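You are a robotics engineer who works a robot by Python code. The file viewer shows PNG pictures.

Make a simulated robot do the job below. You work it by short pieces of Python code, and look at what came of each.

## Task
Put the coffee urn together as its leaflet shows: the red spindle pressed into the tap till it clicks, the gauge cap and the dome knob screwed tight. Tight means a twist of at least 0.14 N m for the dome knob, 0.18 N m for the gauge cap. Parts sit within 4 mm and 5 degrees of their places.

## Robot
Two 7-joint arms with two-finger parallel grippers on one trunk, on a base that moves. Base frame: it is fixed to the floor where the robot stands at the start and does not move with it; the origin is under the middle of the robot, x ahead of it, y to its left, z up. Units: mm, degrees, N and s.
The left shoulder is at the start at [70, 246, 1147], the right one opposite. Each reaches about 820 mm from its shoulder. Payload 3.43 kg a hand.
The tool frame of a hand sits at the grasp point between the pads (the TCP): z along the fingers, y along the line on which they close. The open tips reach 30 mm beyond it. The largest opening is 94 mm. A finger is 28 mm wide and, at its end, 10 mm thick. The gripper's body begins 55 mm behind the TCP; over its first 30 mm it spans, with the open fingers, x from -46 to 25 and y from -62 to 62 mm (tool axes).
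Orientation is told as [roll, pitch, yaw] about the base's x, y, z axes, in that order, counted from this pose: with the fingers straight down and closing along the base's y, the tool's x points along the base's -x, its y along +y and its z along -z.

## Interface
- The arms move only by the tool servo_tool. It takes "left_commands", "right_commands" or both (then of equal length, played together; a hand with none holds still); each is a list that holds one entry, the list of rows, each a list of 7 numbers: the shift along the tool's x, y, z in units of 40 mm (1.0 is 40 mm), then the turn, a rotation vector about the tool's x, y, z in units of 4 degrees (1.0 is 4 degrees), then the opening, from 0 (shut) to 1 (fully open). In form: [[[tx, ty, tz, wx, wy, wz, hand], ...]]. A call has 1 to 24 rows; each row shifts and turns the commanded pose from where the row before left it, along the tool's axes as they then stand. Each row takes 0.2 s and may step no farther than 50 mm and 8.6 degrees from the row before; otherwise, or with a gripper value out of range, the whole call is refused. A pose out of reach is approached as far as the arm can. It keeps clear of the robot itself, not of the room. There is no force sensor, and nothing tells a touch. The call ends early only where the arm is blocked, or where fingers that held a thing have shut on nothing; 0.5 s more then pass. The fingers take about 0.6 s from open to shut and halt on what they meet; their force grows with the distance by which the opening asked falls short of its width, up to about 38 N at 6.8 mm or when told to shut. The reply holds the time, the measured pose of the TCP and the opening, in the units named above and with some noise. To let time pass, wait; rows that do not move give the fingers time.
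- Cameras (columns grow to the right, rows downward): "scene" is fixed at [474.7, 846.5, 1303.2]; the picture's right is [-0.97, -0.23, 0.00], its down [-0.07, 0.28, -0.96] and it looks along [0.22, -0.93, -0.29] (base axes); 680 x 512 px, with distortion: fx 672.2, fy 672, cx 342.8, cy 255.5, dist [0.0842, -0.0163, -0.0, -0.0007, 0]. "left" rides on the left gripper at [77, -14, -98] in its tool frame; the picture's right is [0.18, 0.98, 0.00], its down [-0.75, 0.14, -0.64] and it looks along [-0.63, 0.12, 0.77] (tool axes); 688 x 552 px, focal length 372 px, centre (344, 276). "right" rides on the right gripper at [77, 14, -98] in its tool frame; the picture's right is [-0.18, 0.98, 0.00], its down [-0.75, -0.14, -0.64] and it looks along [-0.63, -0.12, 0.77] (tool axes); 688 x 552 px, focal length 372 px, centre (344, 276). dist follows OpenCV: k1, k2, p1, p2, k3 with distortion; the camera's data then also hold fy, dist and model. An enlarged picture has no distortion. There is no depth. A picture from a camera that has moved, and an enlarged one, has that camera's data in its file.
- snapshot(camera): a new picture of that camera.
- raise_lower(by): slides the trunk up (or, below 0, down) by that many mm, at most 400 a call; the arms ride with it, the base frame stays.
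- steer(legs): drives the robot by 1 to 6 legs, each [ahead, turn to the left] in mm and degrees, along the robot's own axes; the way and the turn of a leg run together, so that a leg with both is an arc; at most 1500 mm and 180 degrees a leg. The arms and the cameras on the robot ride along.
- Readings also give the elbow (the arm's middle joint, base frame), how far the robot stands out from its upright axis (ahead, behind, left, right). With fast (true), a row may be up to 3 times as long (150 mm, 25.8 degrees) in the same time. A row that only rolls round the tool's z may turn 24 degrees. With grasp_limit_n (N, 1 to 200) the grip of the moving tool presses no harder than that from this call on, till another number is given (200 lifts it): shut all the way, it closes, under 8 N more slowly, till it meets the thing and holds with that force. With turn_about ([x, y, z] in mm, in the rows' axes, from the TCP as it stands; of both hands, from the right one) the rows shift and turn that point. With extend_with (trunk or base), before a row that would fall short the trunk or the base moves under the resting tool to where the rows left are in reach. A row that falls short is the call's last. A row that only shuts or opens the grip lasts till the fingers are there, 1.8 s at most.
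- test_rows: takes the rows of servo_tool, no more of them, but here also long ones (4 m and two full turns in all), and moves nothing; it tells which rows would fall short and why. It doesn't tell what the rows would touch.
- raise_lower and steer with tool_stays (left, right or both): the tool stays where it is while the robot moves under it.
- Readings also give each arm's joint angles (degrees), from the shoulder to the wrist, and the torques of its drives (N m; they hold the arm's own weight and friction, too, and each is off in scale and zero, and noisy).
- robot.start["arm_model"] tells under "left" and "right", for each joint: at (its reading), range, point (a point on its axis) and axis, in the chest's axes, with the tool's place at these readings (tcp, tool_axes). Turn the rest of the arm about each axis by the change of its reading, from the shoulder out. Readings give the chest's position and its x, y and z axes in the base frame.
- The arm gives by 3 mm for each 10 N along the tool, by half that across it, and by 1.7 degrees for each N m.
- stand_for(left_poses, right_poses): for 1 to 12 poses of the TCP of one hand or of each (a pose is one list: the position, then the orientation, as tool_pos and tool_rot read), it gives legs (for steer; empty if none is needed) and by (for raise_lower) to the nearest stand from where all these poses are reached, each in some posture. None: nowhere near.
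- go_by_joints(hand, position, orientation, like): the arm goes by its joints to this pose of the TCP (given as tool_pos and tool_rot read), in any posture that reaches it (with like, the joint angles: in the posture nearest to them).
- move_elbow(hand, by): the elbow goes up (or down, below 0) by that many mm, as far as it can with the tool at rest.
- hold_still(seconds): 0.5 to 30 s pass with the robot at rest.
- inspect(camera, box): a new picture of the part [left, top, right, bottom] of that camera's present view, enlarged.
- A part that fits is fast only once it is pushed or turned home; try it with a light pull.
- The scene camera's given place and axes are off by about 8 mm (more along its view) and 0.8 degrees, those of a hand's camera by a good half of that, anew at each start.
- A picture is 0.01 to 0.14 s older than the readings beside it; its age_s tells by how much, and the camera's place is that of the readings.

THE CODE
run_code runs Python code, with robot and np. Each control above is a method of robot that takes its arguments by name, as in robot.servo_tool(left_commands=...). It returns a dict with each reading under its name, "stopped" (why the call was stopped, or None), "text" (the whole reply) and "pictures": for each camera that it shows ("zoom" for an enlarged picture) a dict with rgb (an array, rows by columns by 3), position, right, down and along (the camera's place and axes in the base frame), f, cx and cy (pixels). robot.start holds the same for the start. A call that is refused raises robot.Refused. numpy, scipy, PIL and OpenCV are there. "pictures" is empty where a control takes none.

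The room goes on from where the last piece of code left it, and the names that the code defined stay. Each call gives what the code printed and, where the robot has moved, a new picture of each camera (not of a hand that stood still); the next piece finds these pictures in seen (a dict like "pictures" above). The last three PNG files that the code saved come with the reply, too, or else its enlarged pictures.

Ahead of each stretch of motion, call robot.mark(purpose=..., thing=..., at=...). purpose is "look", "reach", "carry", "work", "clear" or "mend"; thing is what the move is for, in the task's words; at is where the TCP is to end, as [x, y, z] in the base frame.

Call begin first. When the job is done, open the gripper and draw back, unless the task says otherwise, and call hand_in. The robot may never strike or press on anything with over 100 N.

Request:
begin()

```text
The code runs in /workdir/runs/start0.
clock: 0.0
left_tool_pos: [416.0, 79.9, 1158.1]
left_tool_rot: [0.0, -0.1, 0.0]
left_gripper_width: 93.8
left_joint angles: [140.8, 30.4, 67.0, 103.7, 99.2, 105.6, -150.2]
left_joint torques: [12.22, 0.68, 6.19, -4.99, 0.01, -0.13, -0.08]
left_elbow: [245.3, 370.1, 1345.2]
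right_tool_pos: [381.9, -185.7, 1248.1]
right_tool_rot: [0.0, 0.0, 0.0]
right_gripper_width: 94.0
right_joint angles: [169.6, 37.7, 45.5, 104.5, 5.9, -117.5, 84.1]
right_joint torques: [8.01, -3.22, 5.2, -6.66, 0.0, 0.05, 0.02]
right_elbow: [135.2, -405.2, 1380.3]
trunk travel left (down, up): [-727.0, 113.0]
robot x, y, heading: [2.9, 3.5, 0.2]
stands out: [473.0, 272.0, 441.0, 486.0]
chest position: [0.3, -0.5, 1145.8]
chest axes: [[1.0, 0.0, -0.0001], [0.0, 1.0, 0.0], [0.0001, 0.0, 1.0]]
at 0 s; pictures: scene, right, left
```

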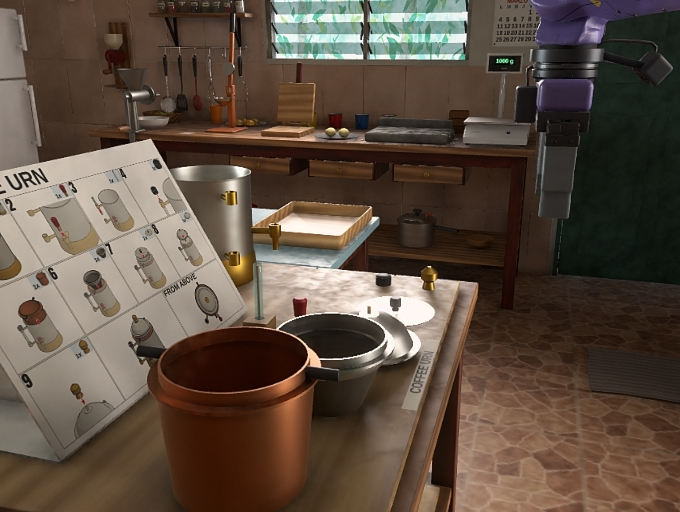

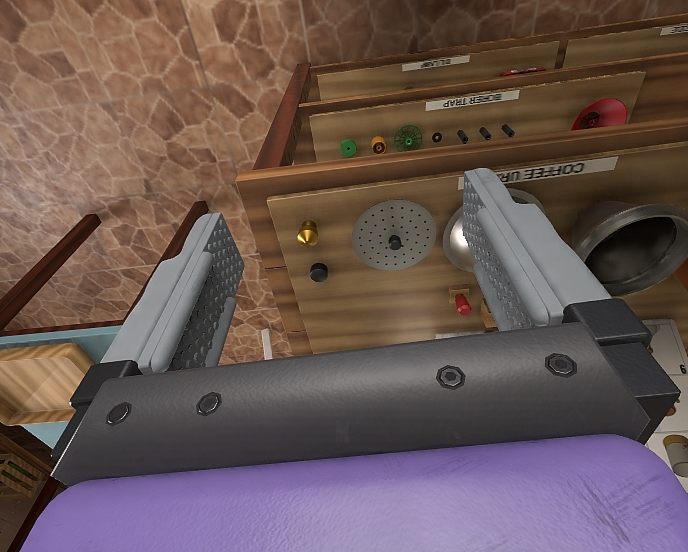

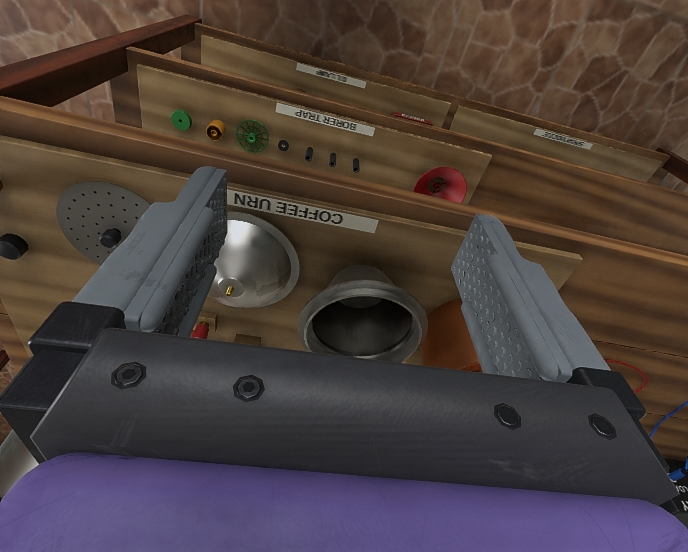

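```python
from PIL import Image
import json
print(robot.start.keys())
print(json.dumps(robot.start["arm_model"])[:4000])
def sv(p,name): Image.fromarray(np.asarray(p['rgb']).astype(np.uint8)).save(name)
r=robot.inspect(camera="scene",box=[0,130,260,470]); print(r['text']); print({k:(v if k!='rgb' else v.shape) for k,v in r['pictures']['zoom'].items()})
r=robot.inspect(camera="scene",box=[0,160,130,290])
r=robot.inspect(camera="scene",box=[90,140,220,270])
```

```text
dict_keys(['stopped', 'text', 'clock', 'left_tool_pos', 'left_tool_rot', 'left_gripper_width', 'left_joint angles', 'left_joint torques', 'left_elbow', 'right_tool_pos', 'right_tool_rot', 'right_gripper_width', 'right_joint angles', 'right_joint torques', 'right_elbow', 'trunk travel left (down, up)', 'robot x, y, heading', 'stands out', 'chest position', 'chest axes', 'pictures', 'arm_model'])
{"left": {"at": [140.81, 30.39, 67.0, 103.71, 99.22, 105.62, -150.17], "range": [[-66.0, 170.0], [-23.0, 147.0], [-147.0, 147.0], [2.0, 144.0], [-164.0, 164.0], [-164.0, 164.0], [-172.0, 172.0]], "point": [[69.9, 177.1, 0.1], [69.9, 246.3, 0.1], [117.2, 290.3, 58.1], [245.4, 369.2, 197.0], [313.5, 282.8, 212.0], [416.1, 80.1, 201.2], [416.1, 80.1, 146.2]], "axis": [[0.0, -1.0, 0.0], [-0.7751, 0.0, 0.6319], [-0.5451, -0.5059, -0.6686], [0.5886, 0.337, -0.7348], [-0.4508, 0.8913, 0.0477], [0.4297, 0.7517, 0.5002], [-0.0008, 0.0003, 1.0]], "slides": [false, false, false, false, false, false, false], "tcp": [416.2, 80.0, 11.2], "tool_axes": [[-1.0, -0.0008, -0.0008], [-0.0008, 1.0, -0.0003], [0.0008, -0.0003, -1.0]]}, "right": {"at": [169.6, 37.72, 45.48, 104.54, 5.92, -117.54, 84.14], "range": [[-66.0, 170.0], [-23.0, 147.0], [-147.0, 147.0], [2.0, 144.0], [-164.0, 164.0], [-164.0, 164.0], [-172.0, 172.0]], "point": [[69.9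, -177.0, 0.1], [69.9, -246.2, 0.1], [82.3, -299.4, 67.7], [134.0, -406.6, 234.3], [219.6, -345.1, 269.4], [380.6, -186.1, 291.6], [380.6, -186.0, 236.6]], "axis": [[0.0, -1.0, 0.0], [0.9836, 0.0, -0.1804], [0.1427, -0.6118, 0.778], [-0.6239, 0.5546, 0.5506], [0.7079, 0.6995, 0.0976], [0.8619, -0.0876, -0.4994], [0.0009, 0.0006, -1.0]], "slides": [false, false, false, false, false, false, false], "tcp": [380.8, -185.9, 101.6], "tool_axes": [[-1.0, -0.0006, -0.0009], [-0.0006, 1.0, 0.0006], [0.0009, 0.0006, -1.0]]}}
1.52 times; it has an f, cx and cy of its own
{'position': array([ 474.7,  846.5, 1303.2]), 'right': array([-0.9722, -0.2343,  0.    ]), 'down': array([-0.0678,  0.2815, -0.9572]), 'along': array([ 0.2243, -0.9305, -0.2896]), 'f': 1022.0, 'cx': 512.5, 'cy': 189.9, 'age_s': 0.126, 'rgb': (513, 680, 3)}
at 0 s; pictures: 002_zoom.png, 003_zoom.png, 004_zoom.png
```

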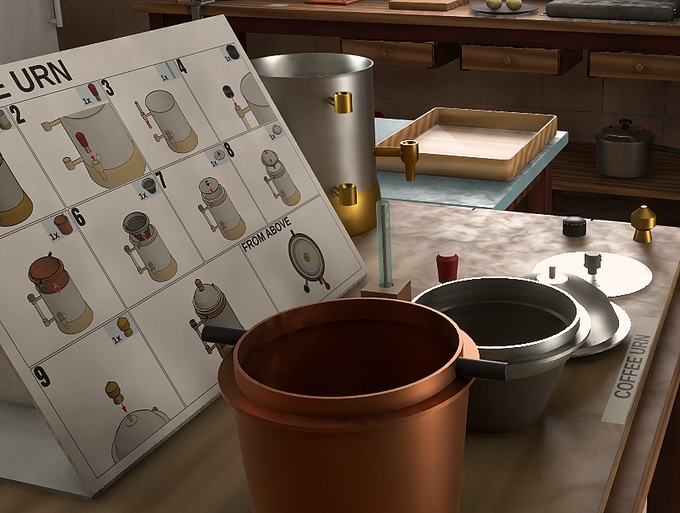

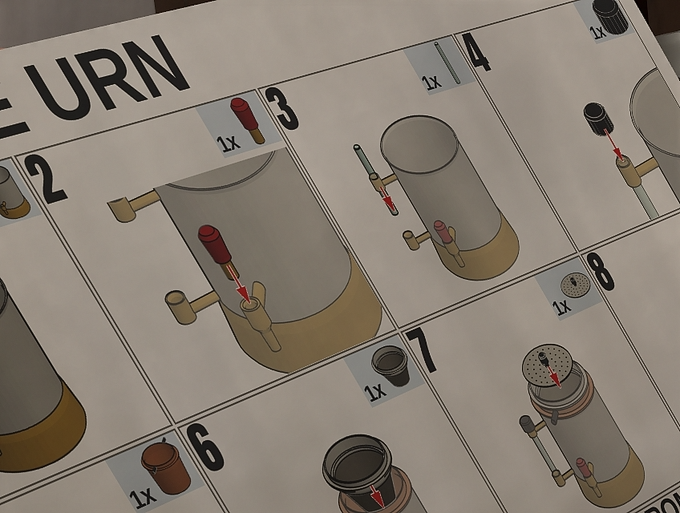

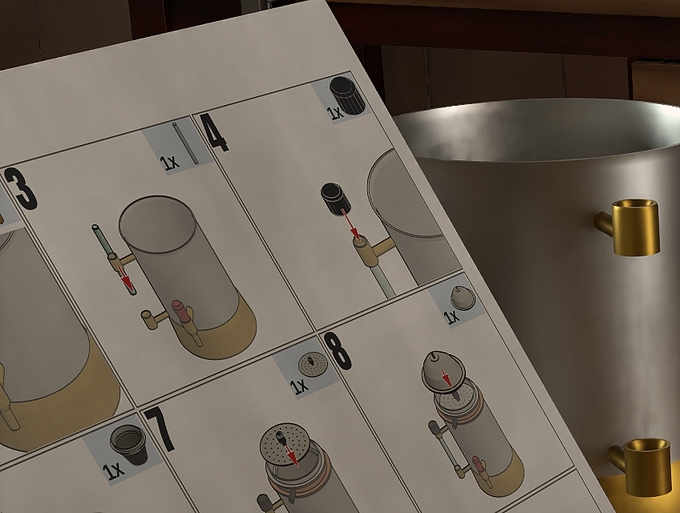

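```python
r=robot.inspect(camera="scene",box=[0,260,130,370])
r=robot.inspect(camera="scene",box=[110,265,240,375])
r=robot.inspect(camera="scene",box=[10,330,150,460])
```

```text
at 0 s; pictures: 005_zoom.png, 006_zoom.png, 007_zoom.png
```

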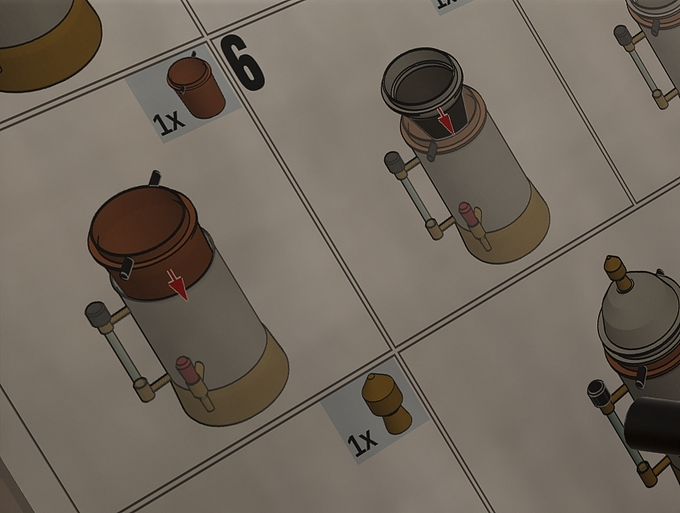

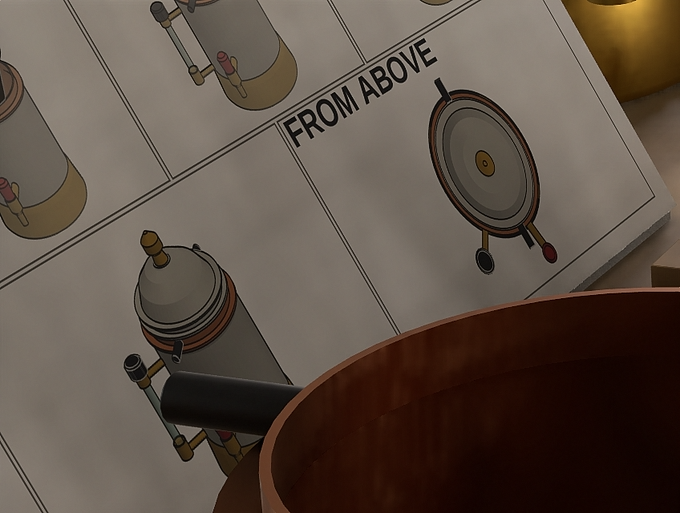

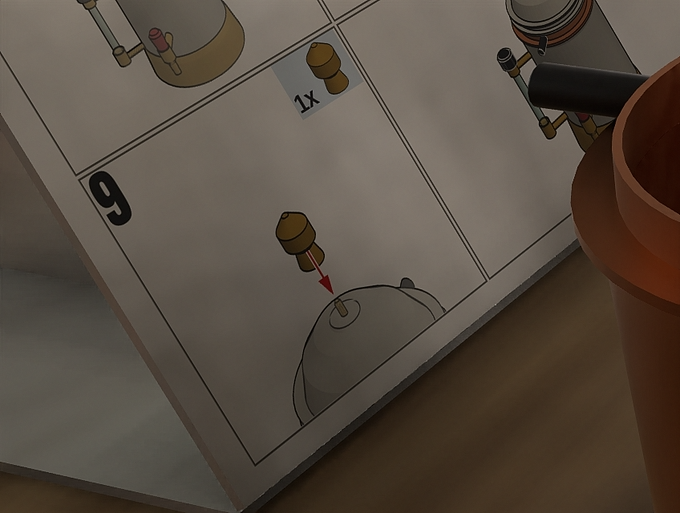

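```python
Z={}
Z['urn']=robot.inspect(camera="scene",box=[160,155,320,300])['pictures']['zoom']
Z['mid']=robot.inspect(camera="scene",box=[225,250,345,340])['pictures']['zoom']
Z['rt']=robot.inspect(camera="scene",box=[335,255,465,370])['pictures']['zoom']
```

```text
at 0 s; pictures: 008_zoom.png, 009_zoom.png, 010_zoom.png
```

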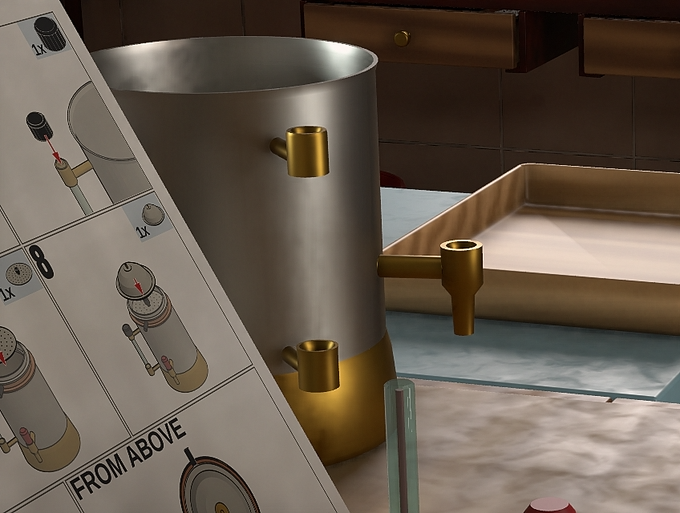

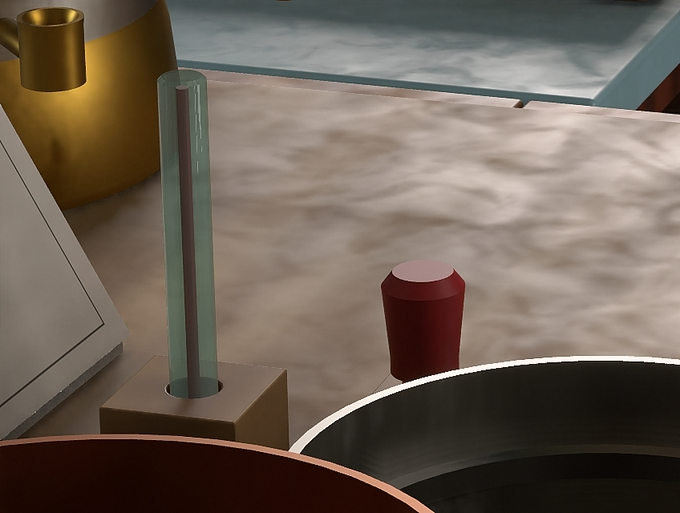

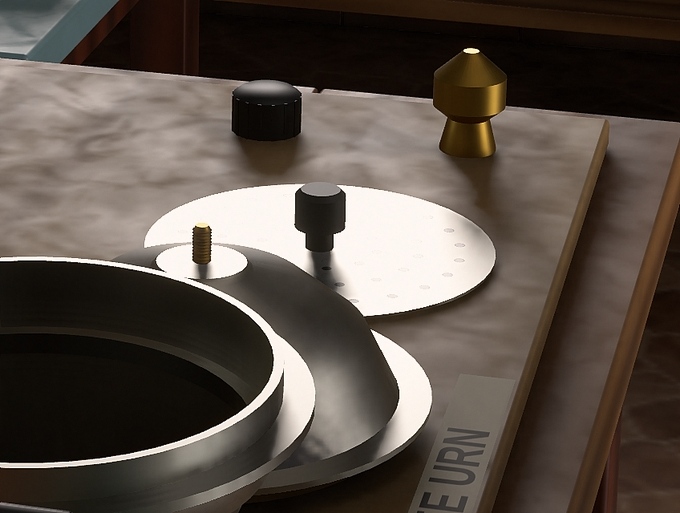

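```python
S0=robot.start['pictures']
for k in S0: print(k,{a:(b if a!='rgb' else b.shape) for a,b in S0[k].items()})
Z['R1']=robot.inspect(camera="right",box=[280,185,450,305])['pictures']['zoom']
Z['R2']=robot.inspect(camera="right",box=[410,250,540,350])['pictures']['zoom']
Z['R3']=robot.inspect(camera="right",box=[540,180,688,310])['pictures']['zoom']
```

```text
scene {'position': array([ 474.7,  846.5, 1303.2]), 'right': array([-0.9722, -0.2343,  0.    ]), 'down': array([-0.0678,  0.2815, -0.9572]), 'along': array([ 0.2243, -0.9305, -0.2896]), 'f': 672.2, 'cx': 342.8, 'cy': 255.5, 'fy': 672.0, 'dist': array([ 0.0842, -0.0163, -0.    , -0.0007,  0.    ]), 'model': 'radial', 'age_s': 0.126, 'rgb': (512, 680, 3)}
right {'position': array([ 302.6, -169.6, 1346.9]), 'right': array([1.824e-01, 9.832e-01, 3.000e-04]), 'down': array([ 0.7541, -0.14  ,  0.6416]), 'along': array([ 0.6309, -0.1168, -0.767 ]), 'f': 372.1, 'cx': 344.0, 'cy': 276.0, 'age_s': 0.109, 'rgb': (552, 688, 3)}
left {'position': array([ 340.6,   65.6, 1255.9]), 'right': array([-1.843e-01,  9.829e-01, -9.000e-04]), 'down': array([0.7534, 0.1419, 0.6421]), 'along': array([ 0.6311,  0.1176, -0.7667]), 'f': 372.1, 'cx': 344.0, 'cy': 276.0, 'age_s': 0.103, 'rgb': (552, 688, 3)}
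at 0 s; pictures: 011_zoom.png, 012_zoom.png, 013_zoom.png
```

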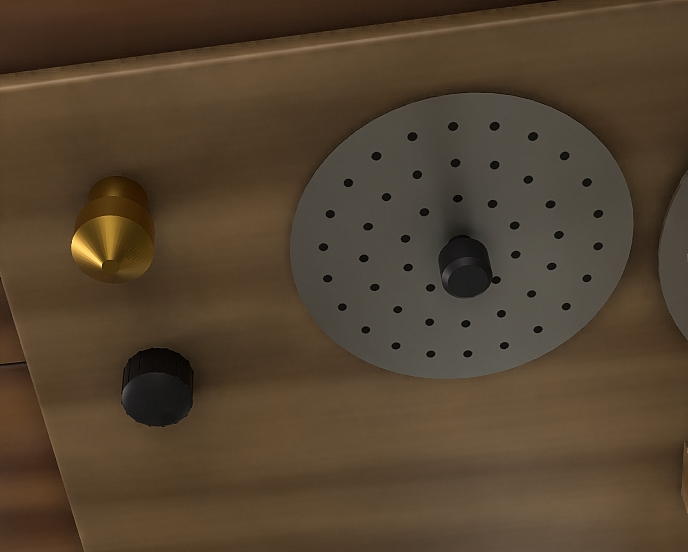

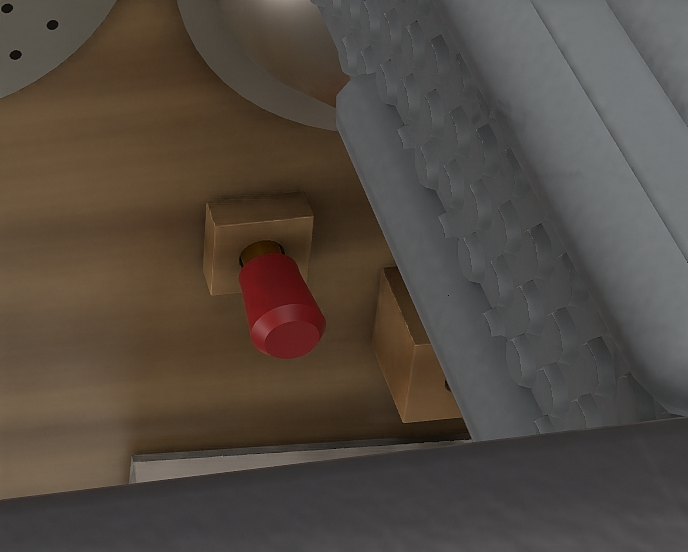

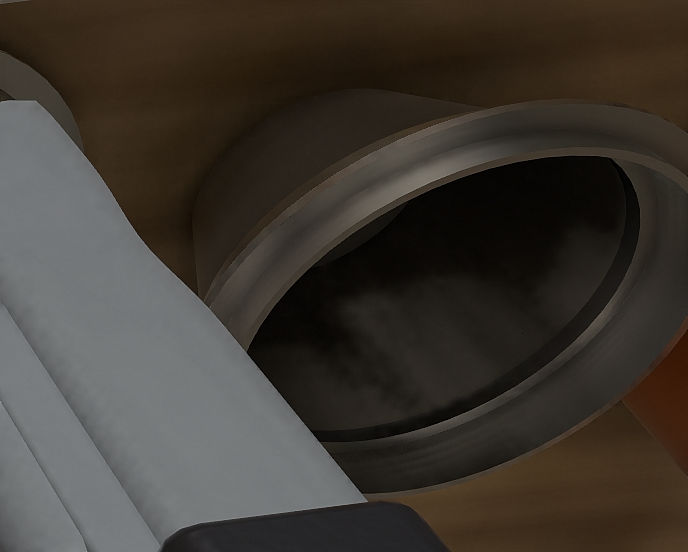

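```python
Z['L1']=robot.inspect(camera="left",box=[0,160,170,290])['pictures']['zoom']
Z['L2']=robot.inspect(camera="left",box=[160,205,330,355])['pictures']['zoom']
Z['L3']=robot.inspect(camera="left",box=[290,240,500,390])['pictures']['zoom']
```

```text
at 0 s; pictures: 014_zoom.png, 015_zoom.png, 016_zoom.png
```

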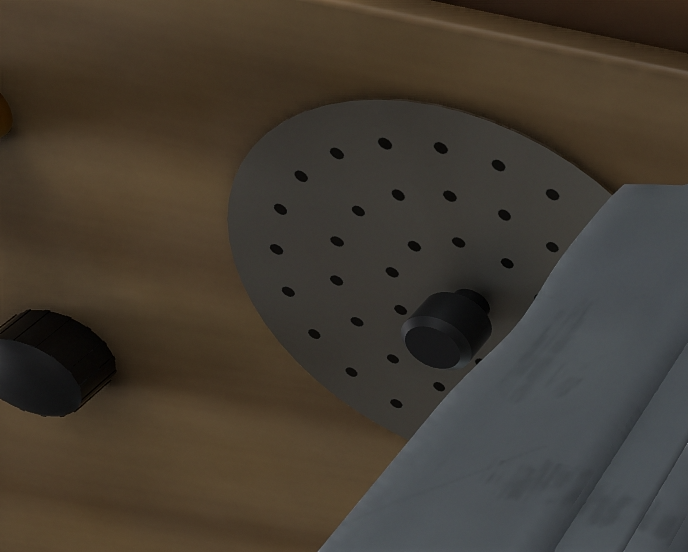

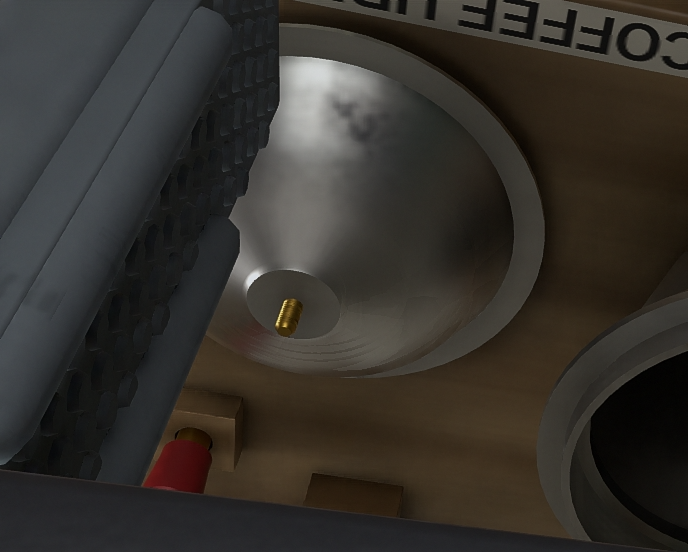

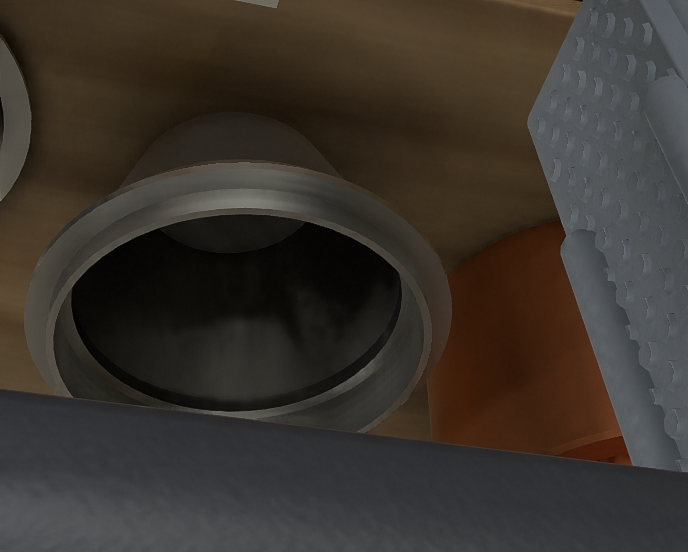

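```python
import cv2
from scipy.spatial.transform import Rotation as Rot
from scipy.optimize import least_squares
np.set_printoptions(precision=2,suppress=True,linewidth=150)
def ray(p,u,v):
    x=(u-p['cx'])/p['f']; y=(v-p['cy'])/p.get('fy',p['f'])
    if 'dist' in p and p['dist'] is not None:
        K=np.array([[p['f'],0,p['cx']],[0,p.get('fy',p['f']),p['cy']],[0,0,1]])
        x,y=cv2.undistortPoints(np.array([[[u,v]]],float),K,np.array(p['dist'],float))[0,0]
    d=np.array(p['along'])+x*np.array(p['right'])+y*np.array(p['down'])
    return np.array(p['position'],float),d/np.linalg.norm(d)
def proj(p,P):
    P=np.atleast_2d(P)-np.array(p['position'])
    z=P@np.array(p['along']); x=P@np.array(p['right'])/z; y=P@np.array(p['down'])/z
    if 'dist' in p and p['dist'] is not None:
        k1,k2,p1,p2,k3=p['dist']; r2=x*x+y*y; s=1+k1*r2+k2*r2*r2+k3*r2**3
        x,y=x*s+2*p1*x*y+p2*(r2+2*x*x), y*s+p1*(r2+2*y*y)+2*p2*x*y
    return np.stack([p['f']*x+p['cx'],p.get('fy',p['f'])*y+p['cy']],1)
def tri(*obs):
    A=np.zeros((3,3));b=np.zeros(3);rs=[]
    for p,u,v in obs:
        o,d=ray(p,u,v);M=np.eye(3)-np.outer(d,d);A+=M;b+=M@o;rs.append((o,M))
    P=np.linalg.solve(A,b)
    return P,np.array([np.linalg.norm(M@(P-o)) for o,M in rs])
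def onz(p,u,v,z):
    o,d=ray(p,u,v);return o+d*(z-o[2])/d[2]
print('knob top',tri((Z['rt'],471,50),(Z['R1'],110,267)))
print('cap top',tri((Z['rt'],266,87),(Z['R1'],157,401),(Z['L1'],25,378)))
print('spreader knob top',tri((Z['rt'],320,189),(Z['R1'],466,279),(Z['L1'],432,347)))
print('spreader knob top RL',tri((Z['R1'],466,279),(Z['L1'],432,347)))
print('stud top',tri((Z['rt'],202,225),(Z['L2'],285,331)))
print('stud base',tri((Z['rt'],202,262),(Z['L2'],293,304)))
print('spindle top',tri((Z['mid'],423,271),(Z['R2'],292,339)))
```

```text
knob top (array([ 582.06, -270.95,  941.36]), array([9.31, 9.31]))
cap top (array([ 661.97, -273.04,  914.18]), array([13.4 ,  8.38,  6.17]))
spreader knob top (array([ 621.85, -152.35,  920.34]), array([11.  ,  7.94,  4.8 ]))
spreader knob top RL (array([ 623.61, -153.32,  909.25]), array([2.7, 2.7]))
stud top (array([639.22,  -7.85, 963.09]), array([6.26, 6.26]))
stud base (array([639.21,  -8.25, 950.89]), array([6.06, 6.06]))
spindle top (array([753.23, -59.7 , 943.41]), array([9.46, 9.46]))
at 0 s; pictures: none, as the robot has not moved
```

```python
Z['grip']=robot.inspect(camera="scene",box=[490,105,640,225])['pictures']['zoom']
Z['pot']=robot.inspect(camera="scene",box=[125,315,350,512])['pictures']['zoom']
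Z['bask']=robot.inspect(camera="scene",box=[265,295,430,425])['pictures']['zoom']
print(proj(Z['grip'],[[416,79.9,1158.1],[416,79.9+47,1128.1],[416,79.9-47,1128.1]]))
```

```text
[[317.66 358.38]
 [318.33 515.76]
 [296.91 433.45]]
at 0 s; pictures: 017_zoom.png, 018_zoom.png, 019_zoom.png
```

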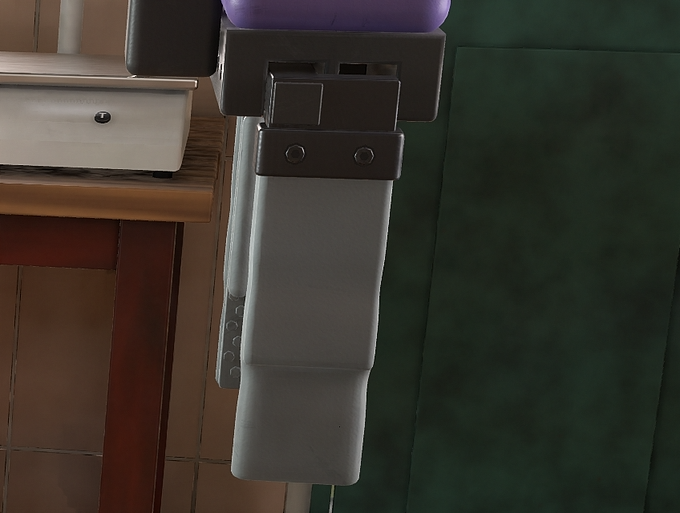

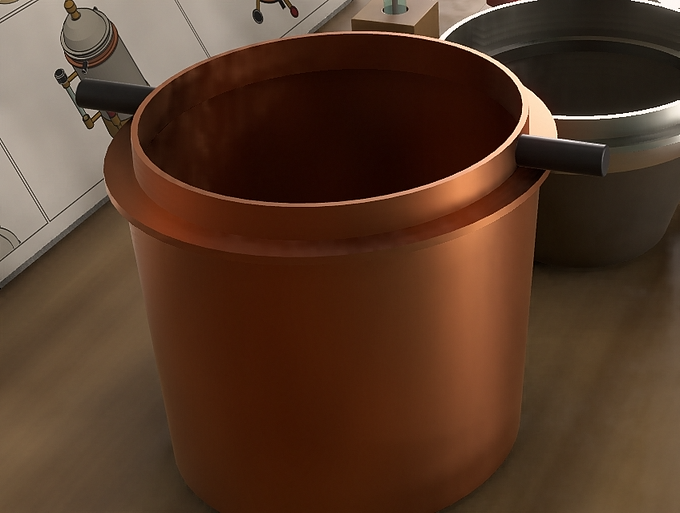

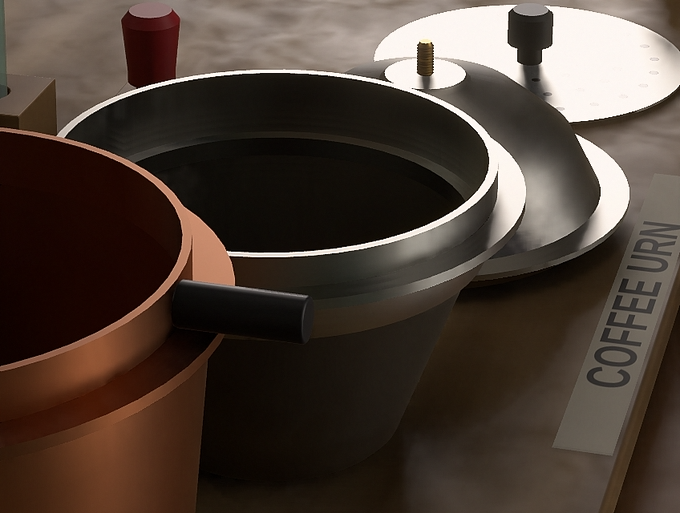

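```python
for i in range(4):
    r=robot.snapshot(camera="right"); p=r['pictures']['right']; print(list(r.keys()), p['position'],p['along'].round(4).tolist())
print(r['text'])
try:
    r=robot.test_rows(right_commands=[[[0,0,0,0,0,0,1]]]); print(r)
except Exception as e: print(e)
for k in ['R1','R2','R3','L1','L2','L3']: print(k,Z[k]['position'],Z[k]['along'].round(4).tolist(),Z[k]['f'],Z[k]['cx'],Z[k]['cy'])
import os; print(os.listdir('.'))
```

```text
['stopped', 'text', 'taken', 'pictures'] [ 302.6 -169.6 1346.9] [0.6309, -0.1168, -0.767]
['stopped', 'text', 'taken', 'pictures'] [ 302.6 -169.6 1346.9] [0.6309, -0.1168, -0.767]
['stopped', 'text', 'taken', 'pictures'] [ 302.6 -169.6 1346.9] [0.6309, -0.1168, -0.767]
['stopped', 'text', 'taken', 'pictures'] [ 302.6 -169.6 1346.9] [0.6309, -0.1168, -0.767]
taken
{'stopped': None, 'text': 'every row is in reach', 'every row is in reach': '', 'pictures': {}}
R1 [ 302.6 -169.6 1346.9] [0.6309, -0.1168, -0.767] 1505.8 259.0 401.5
R2 [ 302.6 -169.6 1346.9] [0.6309, -0.1168, -0.767] 1969.1 -349.3 149.0
R3 [ 302.6 -169.6 1346.9] [0.6309, -0.1168, -0.767] 1579.9 -772.7 407.6
L1 [ 340.6   65.6 1255.9] [0.6311, 0.1176, -0.7667] 1505.8 1392.2 482.4
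L2 [ 340.6   65.6 1255.9] [0.6311, 0.1176, -0.7667] 1369.2 708.3 261.3
L3 [ 340.6   65.6 1255.9] [0.6311, 0.1176, -0.7667] 1219.0 176.9 148.2
['now.json', '.link', '.new', '.mark', '.shown', 'printed.txt', 'pics']
at 0 s; pictures: scene
```

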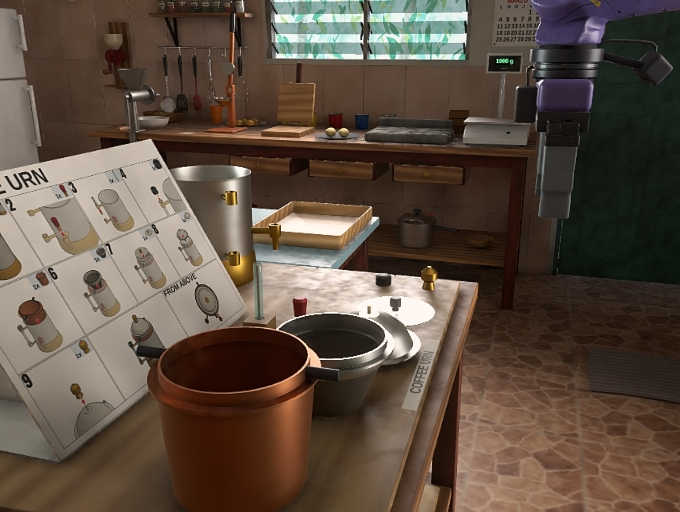

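```python
for k in Z: Z[k]['cam']={'R':'right','L':'left'}.get(k[0],'scene')
for k in S0: S0[k]['cam']=k
CAL={c:np.zeros(6) for c in ['scene','left','right']}
def cor(p,cal=None):
    c=(cal or CAL)[p['cam']]
    R=np.stack([p['right'],p['down'],p['along']],1).astype(float)
    U,_,Vt=np.linalg.svd(R);R=U@Vt
    q=dict(p); q['position']=np.array(p['position'])+R@c[:3]
    R2=R@Rot.from_rotvec(np.radians(c[3:])).as_matrix()
    q['right'],q['down'],q['along']=R2.T
    return q
PTS={'knob_top':[('rt',471,50),('R1',110,267)],
'cap_top':[('rt',266,86),('R1',157,402),('L1',22,380)],
'spr_top':[('rt',320,189),('R1',466,279),('L1',432,347)],
'stud_top':[('rt',202,225),('L2',285,331)],
'stud_base':[('rt',202,261),('L2',293,304)],
'spin_top':[('mid',423,271),('R2',292,339)],
'blk_c1':[('mid',287,369),('R2',417,345)][:1],
}
PTS.pop('blk_c1')
KNOWN=[('grip',296,482,np.array([416.2,79.7+47+8,1157.5-30]),1.5)]
def solve0():
    names=list(PTS)
    x0=np.concatenate([CAL[c] for c in CAL]+[tri(*[(cor(Z[k]),u,v) for k,u,v in PTS[n]])[0] for n in names])
    def res(x):
        cal={c:x[6*i:6*i+6] for i,c in enumerate(CAL)}
        r=[cal['scene']/[5,5,9,.5,.5,.5],cal['left']/[2.7,2.7,4,.3,.3,.3],cal['right']/[2.7,2.7,4,.3,.3,.3]]
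        for i,n in enumerate(names):
            P=x[18+3*i:21+3*i]
            for k,u,v in PTS[n]: r.append((proj(cor(Z[k],cal),P)[0]-[u,v])/2)
        for k,u,v,P,s in KNOWN:
            r.append((proj(cor(Z[k],cal),P)[0]-[u,v])/4)
        return np.concatenate(r)
    s=least_squares(res,x0)
    for i,c in enumerate(CAL): CAL[c]=s.x[6*i:6*i+6]
    print(CAL,s.cost)
    for i,n in enumerate(names): print(n,s.x[18+3*i:21+3*i])
solve0()
def circ(p,pts,z):
    Q=np.array([onz(p,u,v,z)[:2] for u,v in pts])
    A=np.c_[2*Q,np.ones(len(Q))];s=np.linalg.lstsq(A,(Q**2).sum(1),rcond=None)[0]
    r=np.sqrt(s[2]+s[0]**2+s[1]**2);return np.r_[s[:2],z,r,np.std(np.linalg.norm(Q-s[:2],axis=1))]
for z in [870,875,880,885]:
    print('spr',circ(cor(Z['R1']),[(290,250),(470,92),(633,225),(450,379),(330,155),(580,330)],z),circ(cor(Z['L1']),[(228,220),(380,99),(600,186),(400,433),(290,350)],z),circ(cor(Z['rt']),[(145,243),(290,184),(495,255),(400,312)],z))
```

```text
{'scene': array([ 0.88,  1.55,  0.37, -0.72,  0.36,  0.06]), 'left': array([-0.25, -1.77, -0.97,  0.15, -0.05, -0.2 ]), 'right': array([ 0.72,  1.11, -1.38, -0.17,  0.07,  0.11])} 3.427381749442449
knob_top [ 580.89 -270.8   930.51]
cap_top [ 661.28 -274.47  907.2 ]
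spr_top [ 621.22 -152.44  913.25]
stud_top [636.56  -8.88 953.83]
stud_base [636.54  -9.34 941.65]
spin_top [751.54 -57.21 936.94]
spr [ 636.83 -151.49  870.     65.32    0.25] [ 637.44 -164.93  870.     66.04    0.18] [ 628.27 -203.51  870.     66.2     0.2 ]
spr [ 633.34 -151.68  875.     64.64    0.25] [ 633.57 -161.95  875.     65.18    0.18] [ 626.48 -191.35  875.     65.43    0.2 ]
spr [ 629.85 -151.86  880.     63.96    0.25] [ 629.69 -158.96  880.     64.32    0.17] [ 624.69 -179.18  880.     64.67    0.2 ]
spr [ 626.36 -152.04  885.     63.28    0.24] [ 625.82 -155.98  885.     63.47    0.17] [ 622.9  -167.02  885.     63.9     0.2 ]
at 0 s; pictures: none, as the robot has not moved
```

```python
Z['u1']=robot.inspect(camera="scene",box=[165,158,275,238])['pictures']['zoom']
Z['u2']=robot.inspect(camera="scene",box=[195,212,305,295])['pictures']['zoom']
for k in ['u1','u2']: Z[k]['cam']='scene'
for z in [960,970,980,990]:
    print('basket rim',circ(cor(Z['bask']),[(58,137),(130,91),(260,69),(400,89),(499,165),(430,228),(260,256)],z),
      circ(cor(Z['L3']),[(46,335),(100,245),(245,207),(380,249),(432,340),(400,407),(60,387)],z))
for z in [890,895,900,905]:
    print('dome flange',circ(cor(Z['L2']),[(290,23),(440,68),(544,230),(500,327),(350,378)],z),circ(cor(Z['rt']),[(378,332),(432,397),(400,446),(300,482)],z))
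for z in [886,888,890]:
    print('pot bottom',circ(cor(Z['pot']),[(178,467),(213,509),(460,509),(500,470),(519,430)],z))
```

```text
basket rim [661.78 110.93 960.    69.34   0.98] [670.62 149.51 960.    70.47   0.75]
basket rim [656.27 132.46 970.    67.31   0.95] [659.39 146.65 970.    68.08   0.72]
basket rim [650.77 153.99 980.    65.28   0.92] [648.15 143.79 980.    65.7    0.7 ]
basket rim [645.27 175.52 990.    63.25   0.89] [636.92 140.93 990.    63.31   0.67]
dome flange [644.25 -12.47 890.    75.74   0.47] [639.72 -29.07 890.    74.23   0.14]
dome flange [640.07 -11.41 895.    74.7    0.46] [637.71 -18.43 895.    73.33   0.13]
dome flange [635.89 -10.35 900.    73.67   0.45] [635.69  -7.8  900.    72.43   0.13]
dome flange [631.71  -9.29 905.    72.63   0.45] [633.68   2.84 905.    71.52   0.13]
pot bottom [702.73 308.1  886.    64.06   0.75]
pot bottom [701.63 310.69 888.    63.76   0.75]
pot bottom [700.53 313.28 890.    63.45   0.75]
at 0 s; pictures: 026_zoom.png, 027_zoom.png
```

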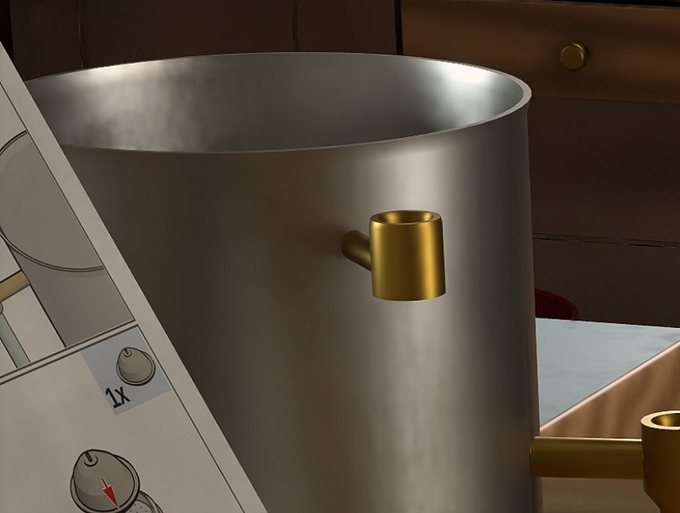

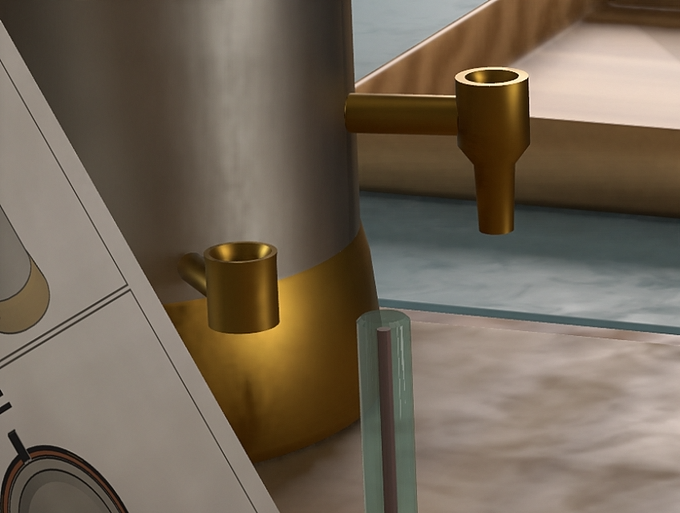

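```python
for z in [1080,1090,1100,1110]:
    print('urn rim',circ(cor(Z['u1']),[(30,77),(150,57),(300,52),(450,62),(531,96),(480,122),(350,146),(220,153),(70,149)],z))
for u,v in [(255,463),(290,455),(330,440),(358,424)]: print('urn foot',onz(cor(Z['u2']),u,v,888))
for z in [1020,1030,1040,1050]:
    print('pot rim',circ(cor(Z['pot']),[(131,135),(200,66),(350,31),(470,50),(529,112),(450,180),(310,208),(190,190)],z),
     circ(cor(Z['pot']),[(103,167),(140,223),(300,253),(440,230),(520,195),(557,130)],z-18))
print('leaflet corners on mat', onz(cor(S0['scene']),59,461,885),onz(cor(S0['scene']),246,314,888))
o,d=ray(cor(S0['scene']),152,139)
for y in [0,-30,-60,-90]: print(o+d*(y-o[1])/d[1])
for z in [905,915,925,935]:
  print('glass block',[onz(cor(Z['mid']),u,v,z) for u,v in [(287,369),(235,421),(100,407),(157,356),(194,389)]], onz(cor(Z['R2']),417,345,z),onz(cor(Z['R2']),403,421,z))
print(onz(cor(Z['R2']),385,268,888),onz(cor(Z['R2']),374,341,888),onz(cor(Z['L2']),311,474,888),onz(cor(Z['L2']),403,486,888))
```

```text
urn rim [ 982.94 -254.31 1080.     79.43    1.06]
urn rim [ 959.96 -204.64 1090.     75.84    1.01]
urn rim [ 936.99 -154.97 1100.     72.26    0.96]
urn rim [ 914.02 -105.3  1110.     68.67    0.91]
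urn foot [ 913.16 -202.79  888.  ]
urn foot [ 905.82 -211.39  888.  ]
urn foot [ 899.13 -226.04  888.  ]
urn foot [ 896.05 -241.    888.  ]
pot rim [ 702.34  309.63 1020.     69.52    0.89] [ 709.12  295.66 1002.     82.49    0.81]
pot rim [ 694.22  328.69 1030.     67.05    0.86] [ 701.26  314.04 1012.     79.74    0.78]
pot rim [ 686.11  347.75 1040.     64.58    0.83] [ 693.41  332.42 1022.     76.99    0.75]
pot rim [ 677.99  366.81 1050.     62.11    0.79] [ 685.56  350.8  1032.     74.23    0.73]
leaflet corners on mat [898.41 317.24 885.  ] [851.43 -89.39 888.  ]
[ 939.32    0.   1173.77]
[ 955.82  -30.   1169.23]
[ 972.32  -60.   1164.7 ]
[ 988.82  -90.   1160.17]
glass block [array([790.5 , -57.91, 905.  ]), array([792.43, -21.39, 905.  ]), array([829.99, -21.97, 905.  ]), array([827.76, -58.49, 905.  ]), array([810.13, -39.11, 905.  ])] [796.6   -8.91 905.  ] [832.98 -11.21 905.  ]
glass block [array([782.52, -35.11, 915.  ]), array([784.39,   0.49, 915.  ]), array([821.01,  -0.08, 915.  ]), array([818.84, -35.67, 915.  ]), array([801.65, -16.78, 915.  ])] [785.47 -12.52 915.  ] [821.03 -14.77 915.  ]
glass block [array([774.54, -12.31, 925.  ]), array([776.36,  22.37, 925.  ]), array([812.03,  21.81, 925.  ]), array([809.91, -12.86, 925.  ]), array([793.17,   5.54, 925.  ])] [774.34 -16.12 925.  ] [809.07 -18.32 925.  ]
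glass block [array([766.55,  10.49, 935.  ]), array([768.33,  44.25, 935.  ]), array([803.05,  43.71, 935.  ]), array([800.99,   9.96, 935.  ]), array([784.69,  27.87, 935.  ])] [763.2  -19.73 935.  ] [797.12 -21.87 935.  ]
[777.13 -15.19 888.  ] [810.9  -17.01 888.  ] [779.36 -15.39 888.  ] [779.64  21.29 888.  ]
at 0 s; pictures: none, as the robot has not moved
```

```python
sc,rr,ll=cor(S0['scene']),cor(S0['right']),cor(S0['left'])
print('table corner',tri((sc,479,283),(rr,236,180)))
print('mat corner',tri((sc,459,282),(rr,268,198)))
print('front edge',onz(rr,236,180,880),onz(rr,688,131,880),onz(ll,0,108,880),onz(ll,688,262,880))
print('right edge',onz(rr,286,333,880))
print('blue corner',tri((sc,380,217),(rr,125,322)), [onz(sc,380,217,z) for z in (750,800,850,900)],[onz(rr,60,330,z) for z in (750,800,850,900)])
print('blue legs floor',onz(rr,203,203,0),onz(rr,96,216,0),'table leg',onz(rr,303,65,0))
print(robot.stand_for(right_poses=[[975,-240,1215,0,0,0],[915,-155,1090,0,0,0],[850,-250,1020,0,0,0]])['text'])
print(robot.stand_for(right_poses=[[975,-240,1215,0,0,0],[915,-155,1090,0,0,0],[850,-250,1020,0,0,0],[581,-271,925,0,0,0],[797,2,1010,0,0,0]])['text'])
print(robot.stand_for(left_poses=[[975,-170,1260,0,0,0],[700,310,1030,0,0,0]],right_poses=[[975,-240,1215,0,0,0],[581,-271,925,0,0,0]])['text'])
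```

```text
table corner (array([ 496.81, -352.92,  877.91]), array([0.89, 0.89]))
mat corner (array([ 528.84, -316.17,  888.43]), array([1.95, 1.95]))
front edge [ 496.91 -352.37  880.  ] [538.24 223.12 880.  ] [ 503.01 -240.6   880.  ] [540.98 545.86 880.  ]
right edge [ 808.67 -373.38  880.  ]
blue corner (array([ 722.23, -639.55,  906.84]), array([16.18, 16.18])) [array([  847.76, -1292.52,   750.  ]), array([  813.87, -1098.64,   800.  ]), array([ 779.97, -904.76,  850.  ]), array([ 746.07, -710.88,  900.  ])] [array([ 838.42, -957.23,  750.  ]), array([ 793.68, -891.39,  800.  ]), array([ 748.94, -825.55,  850.  ]), array([ 704.19, -759.71,  900.  ])]
blue legs floor [ 932.07 -865.31    0.  ] [  906.98 -1328.37     0.  ] table leg [ 525.5  -340.78    0.  ]
legs: [[0.0, -33.7], [270.4, 0.0], [0.0, 93.7]]
by: 100.0
legs: [[225.0, 0.0], [0.0, 60.0]]
by: 100.0
legs: None
by: None
at 0 s; pictures: scene
```

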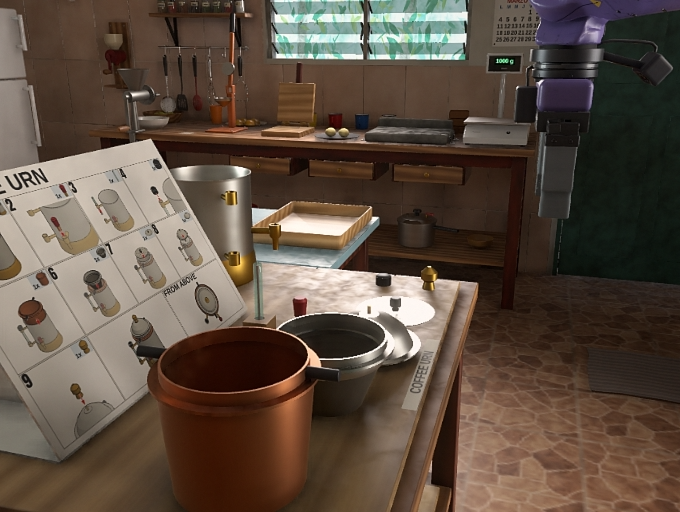

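```python
def zoom(cam,box,name):
    p=robot.inspect(camera=cam,box=[int(round(b)) for b in box])['pictures']['zoom'];p['cam']=cam;Z[name]=p;return p
zoom('left',[0,400,110,510],'L4')
zoom('scene',[155,262,262,342],'above')
im=Image.fromarray(Z['above']['rgb']).crop((220,80,480,420)).resize((780,1020),Image.LANCZOS);im.save('above.png')
sv(Z['L4'],'L4.png')
```

```text
at 0 s; pictures: above.png, L4.png
```

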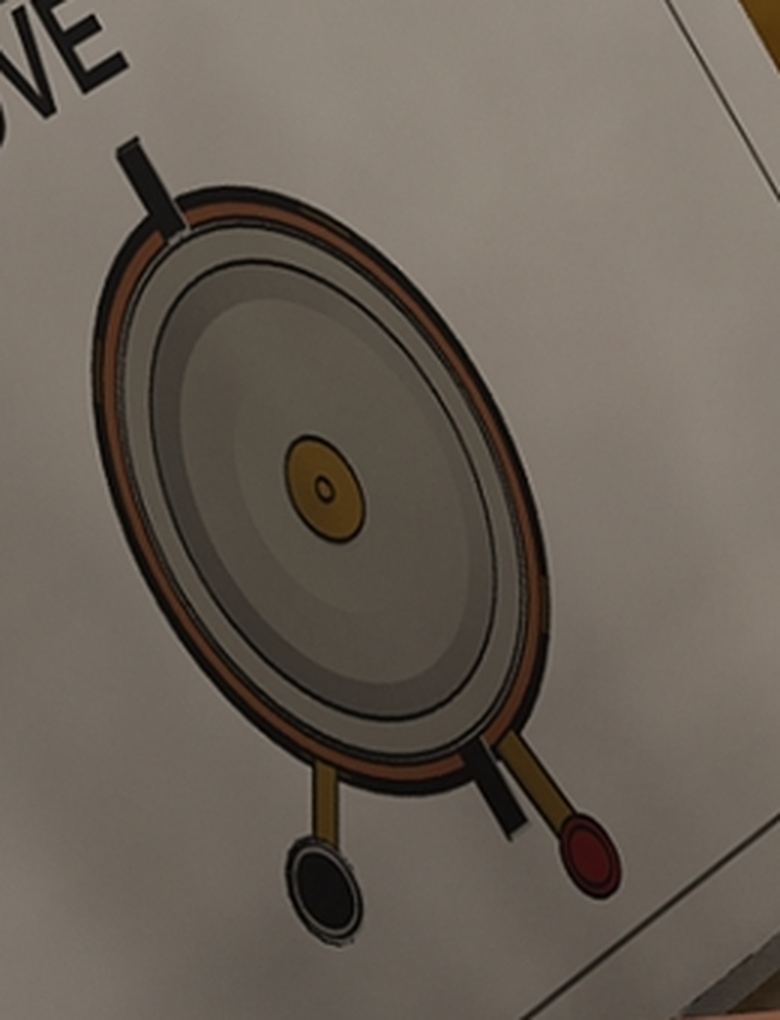

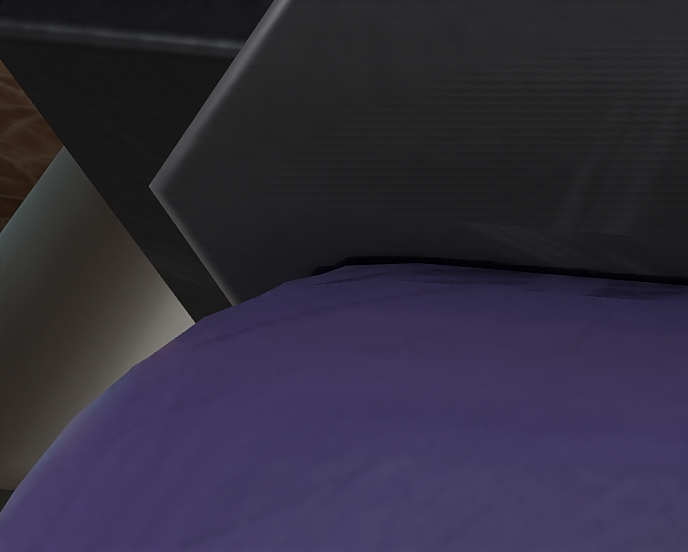

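```python
from scipy.ndimage import map_coordinates, gaussian_filter
A=np.asarray(im).astype(float).mean(2)
pts=np.array([(152,400),(185,287),(250,261),(350,295),(440,400),(495,580),(460,690),(390,719),(290,683),(195,555)],np.float32)
el=cv2.fitEllipse(pts)
for it in range(2):
    (cx,cy),(a,b),th=el;Rm=Rot.from_euler('z',th,degrees=True).as_matrix()[:2,:2];P=[]
    for t in np.linspace(0,2*np.pi,90,endpoint=False):
        v=Rm@np.array([a/2*np.cos(t),b/2*np.sin(t)]);s=np.linspace(.95,1.05,41)
        g=map_coordinates(gaussian_filter(A,1.5),[cy+v[1]*s,cx+v[0]*s],order=1);P.append(np.array([cx,cy])+v*s[g.argmin()])
    el=cv2.fitEllipse(np.array(P,np.float32))
(cx,cy),(a,b),th=el;Rm=Rot.from_euler('z',th,degrees=True).as_matrix()[:2,:2];print(el)
for n,p in dict(h1=(127,146),h2=(516,832),tap=(590,855),gauge=(324,890),outer=(93,380),pot=(105,385),dome=(118,390),c=(325,489)).items():
    q=(Rm.T@(np.array(p)-[324.5,489]))/[a/2,b/2];print(n,np.linalg.norm(q).round(3),np.degrees(np.arctan2(-q[1],q[0])).round(1))
def sil(p,u,v,c):
    o,d=ray(p,u,v);n=np.array([-d[1],d[0]]);n/=np.linalg.norm(n);return (np.array(c[:2])-o[:2])@n
for z in [1080,1082,1084,1086,1088]:
    c=circ(cor(Z['u1']),[(30,77),(150,57),(300,52),(450,62),(531,96),(480,122),(350,146),(220,153),(70,149)],z)
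    print(c,sil(cor(Z['L4']),65,146,c),sil(cor(Z['L4']),0,235,c),[np.linalg.norm(onz(cor(Z['u2']),u,v,888)[:2]-c[:2]).round(1) for u,v in [(255,463),(290,455),(330,440),(358,424)]],sil(cor(Z['u2']),378,308,c),sil(cor(Z['u2']),358,200,c))
```

```text
((322.03924560546875, 490.2418212890625), (294.0022888183594, 490.63836669921875), 153.04270935058594)
h1 1.617 -85.0
h2 1.603 93.7
tap 1.883 104.8
gauge 1.912 49.6
outer 1.348 -37.7
pot 1.278 -37.8
dome 1.202 -38.1
c 0.003 163.1
[ 982.94 -254.31 1080.     79.43    1.06] 73.84603363747749 74.0564036165285 [np.float64(86.7), np.float64(88.3), np.float64(88.4), np.float64(87.9)] 83.6401325438598 78.95747184839581
[ 978.34 -244.38 1082.     78.71    1.05] 79.79397017651998 80.00163746093607 [np.float64(77.3), np.float64(79.7), np.float64(81.3), np.float64(82.4)] 82.8852822609919 78.24488247118411
[ 973.75 -234.44 1084.     77.99    1.04] 85.74190671556714 85.94687130534835 [np.float64(68.4), np.float64(71.7), np.float64(75.1), np.float64(78.0)] 82.13043197813094 77.53229309397942
[ 969.15 -224.51 1086.     77.28    1.03] 91.68984325460967 91.892105149756 [np.float64(60.1), np.float64(64.7), np.float64(70.0), np.float64(74.9)] 81.37558169526329 76.81970371676809
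[ 964.56 -214.57 1088.     76.56    1.02] 97.63777979365574 97.83733899416715 [np.float64(52.7), np.float64(58.8), np.float64(66.4), np.float64(73.4)] 80.62073141240164 76.10711433956264
at 0 s; pictures: none, as the robot has not moved
```

```python
U=np.array([979.3,-246.5])
for n,k,u,v in [('tap','u2',492,76),('g_up','u1',405,217),('g_lo','u2',241,251)]:
    o,d=ray(cor(Z[k]),u,v)
    for y in ([-280,-265,-250,-235] if n=='tap' else [-175,-165,-155,-145]):
        P=o+d*(y-o[1])/d[1];q=P[:2]-U;print(n,P,np.linalg.norm(q).round(1),np.degrees(np.arctan2(q[1],q[0])).round(1))
o,d=ray(cor(Z['mid']),182,77);print('glass top',o+d*(0-o[1])/d[1], onz(cor(Z['mid']),194,389,922.5))
print('handles',onz(cor(Z['pot']),604,160,1015),onz(cor(Z['pot']),79,93,1015),onz(cor(Z['pot']),518,150,1015))
AM=robot.start['arm_model']
def fk(h,q,full=False):
    m=AM[h];R=np.eye(3);t=np.zeros(3);ps=[];ax=[]
    for i in range(7):
        a=np.array(m['axis'][i]);a=a/np.linalg.norm(a);p=np.array(m['point'][i])
        ps.append(R@p+t);ax.append(R@a)
        Ri=Rot.from_rotvec(a*np.radians(q[i]-m['at'][i])).as_matrix()
        t=R@(p-Ri@p)+t;R=R@Ri
    T=R@np.array(m['tool_axes']).T;P=R@np.array(m['tcp'])+t
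    return (P,T,np.array(ps),np.array(ax)) if full else (P,T)
R0=np.diag([-1.,1,-1])
def RM(rpy): return Rot.from_euler('xyz',rpy,degrees=True).as_matrix()@R0
def RPY(R): return Rot.from_matrix(R@R0.T).as_euler('xyz',degrees=True)
poses=[[751,-57,940,0,0,0],[867,-260,1030,0,0,0],[796,0,1010,0,0,0],[900,-162,1200,0,0,0],[661,-274,915,0,0,0],[640,310,1035,0,0,0],[915,-247,1250,0,0,0],[979,-247,1130,0,0,0],[979,-247,1240,0,0,0],[581,-271,925,0,0,0]]
print(robot.stand_for(right_poses=poses)['text'])
print(robot.stand_for(right_poses=[[1040,0,1100,0,0,0]])['text'])
print(robot.stand_for(right_poses=[[880,-246,1050,0,0,0]],left_poses=[[880,246,1050,0,0,0]])['text'])
print(robot.stand_for(right_poses=[[950,-246,1050,0,0,0]],left_poses=[[950,246,1050,0,0,0]])['text'])
print(robot.stand_for(right_poses=[[979,-247,1240,0,0,0]],left_poses=[[910,-220,1130,0,-80,-20]])['text'])
```

```text
tap [ 864.67 -280.    985.96] 119.4 -163.7
tap [ 859.46 -265.    990.16] 121.3 -171.2
tap [ 854.26 -250.    994.37] 125.1 -178.4
tap [ 849.05 -235.    998.57] 130.8 175.0
g_up [ 902.85 -175.   1066.34] 104.7 136.9
g_up [ 898.65 -165.   1068.64] 114.7 134.7
g_up [ 894.45 -155.   1070.94] 124.8 132.8
g_up [ 890.25 -145.   1073.25] 135.0 131.3
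g_lo [ 902.53 -175.    961.01] 104.9 137.0
g_lo [ 898.34 -165.    964.34] 114.9 134.8
g_lo [ 894.14 -155.    967.67] 125.0 132.9
g_lo [ 889.94 -145.    971.01] 135.2 131.4
glass top [ 795.2     0.   1005.93] [795.29  -0.04 922.5 ]
handles [ 601.96  314.5  1015.  ] [ 804.09  307.99 1015.  ] [ 632.74  314.2  1015.  ]
legs: [[225.0, 0.0], [0.0, 60.0]]
by: 100.0
legs: [[0.0, 18.4], [237.2, 0.0], [0.0, 41.6]]
by: 100.0
legs: [[225.0, 0.0]]
by: 100.0
legs: None
by: None
legs: [[0.0, -48.4], [903.1, 0.0], [0.0, 108.4]]
by: 100.0
at 0 s; pictures: scene
```

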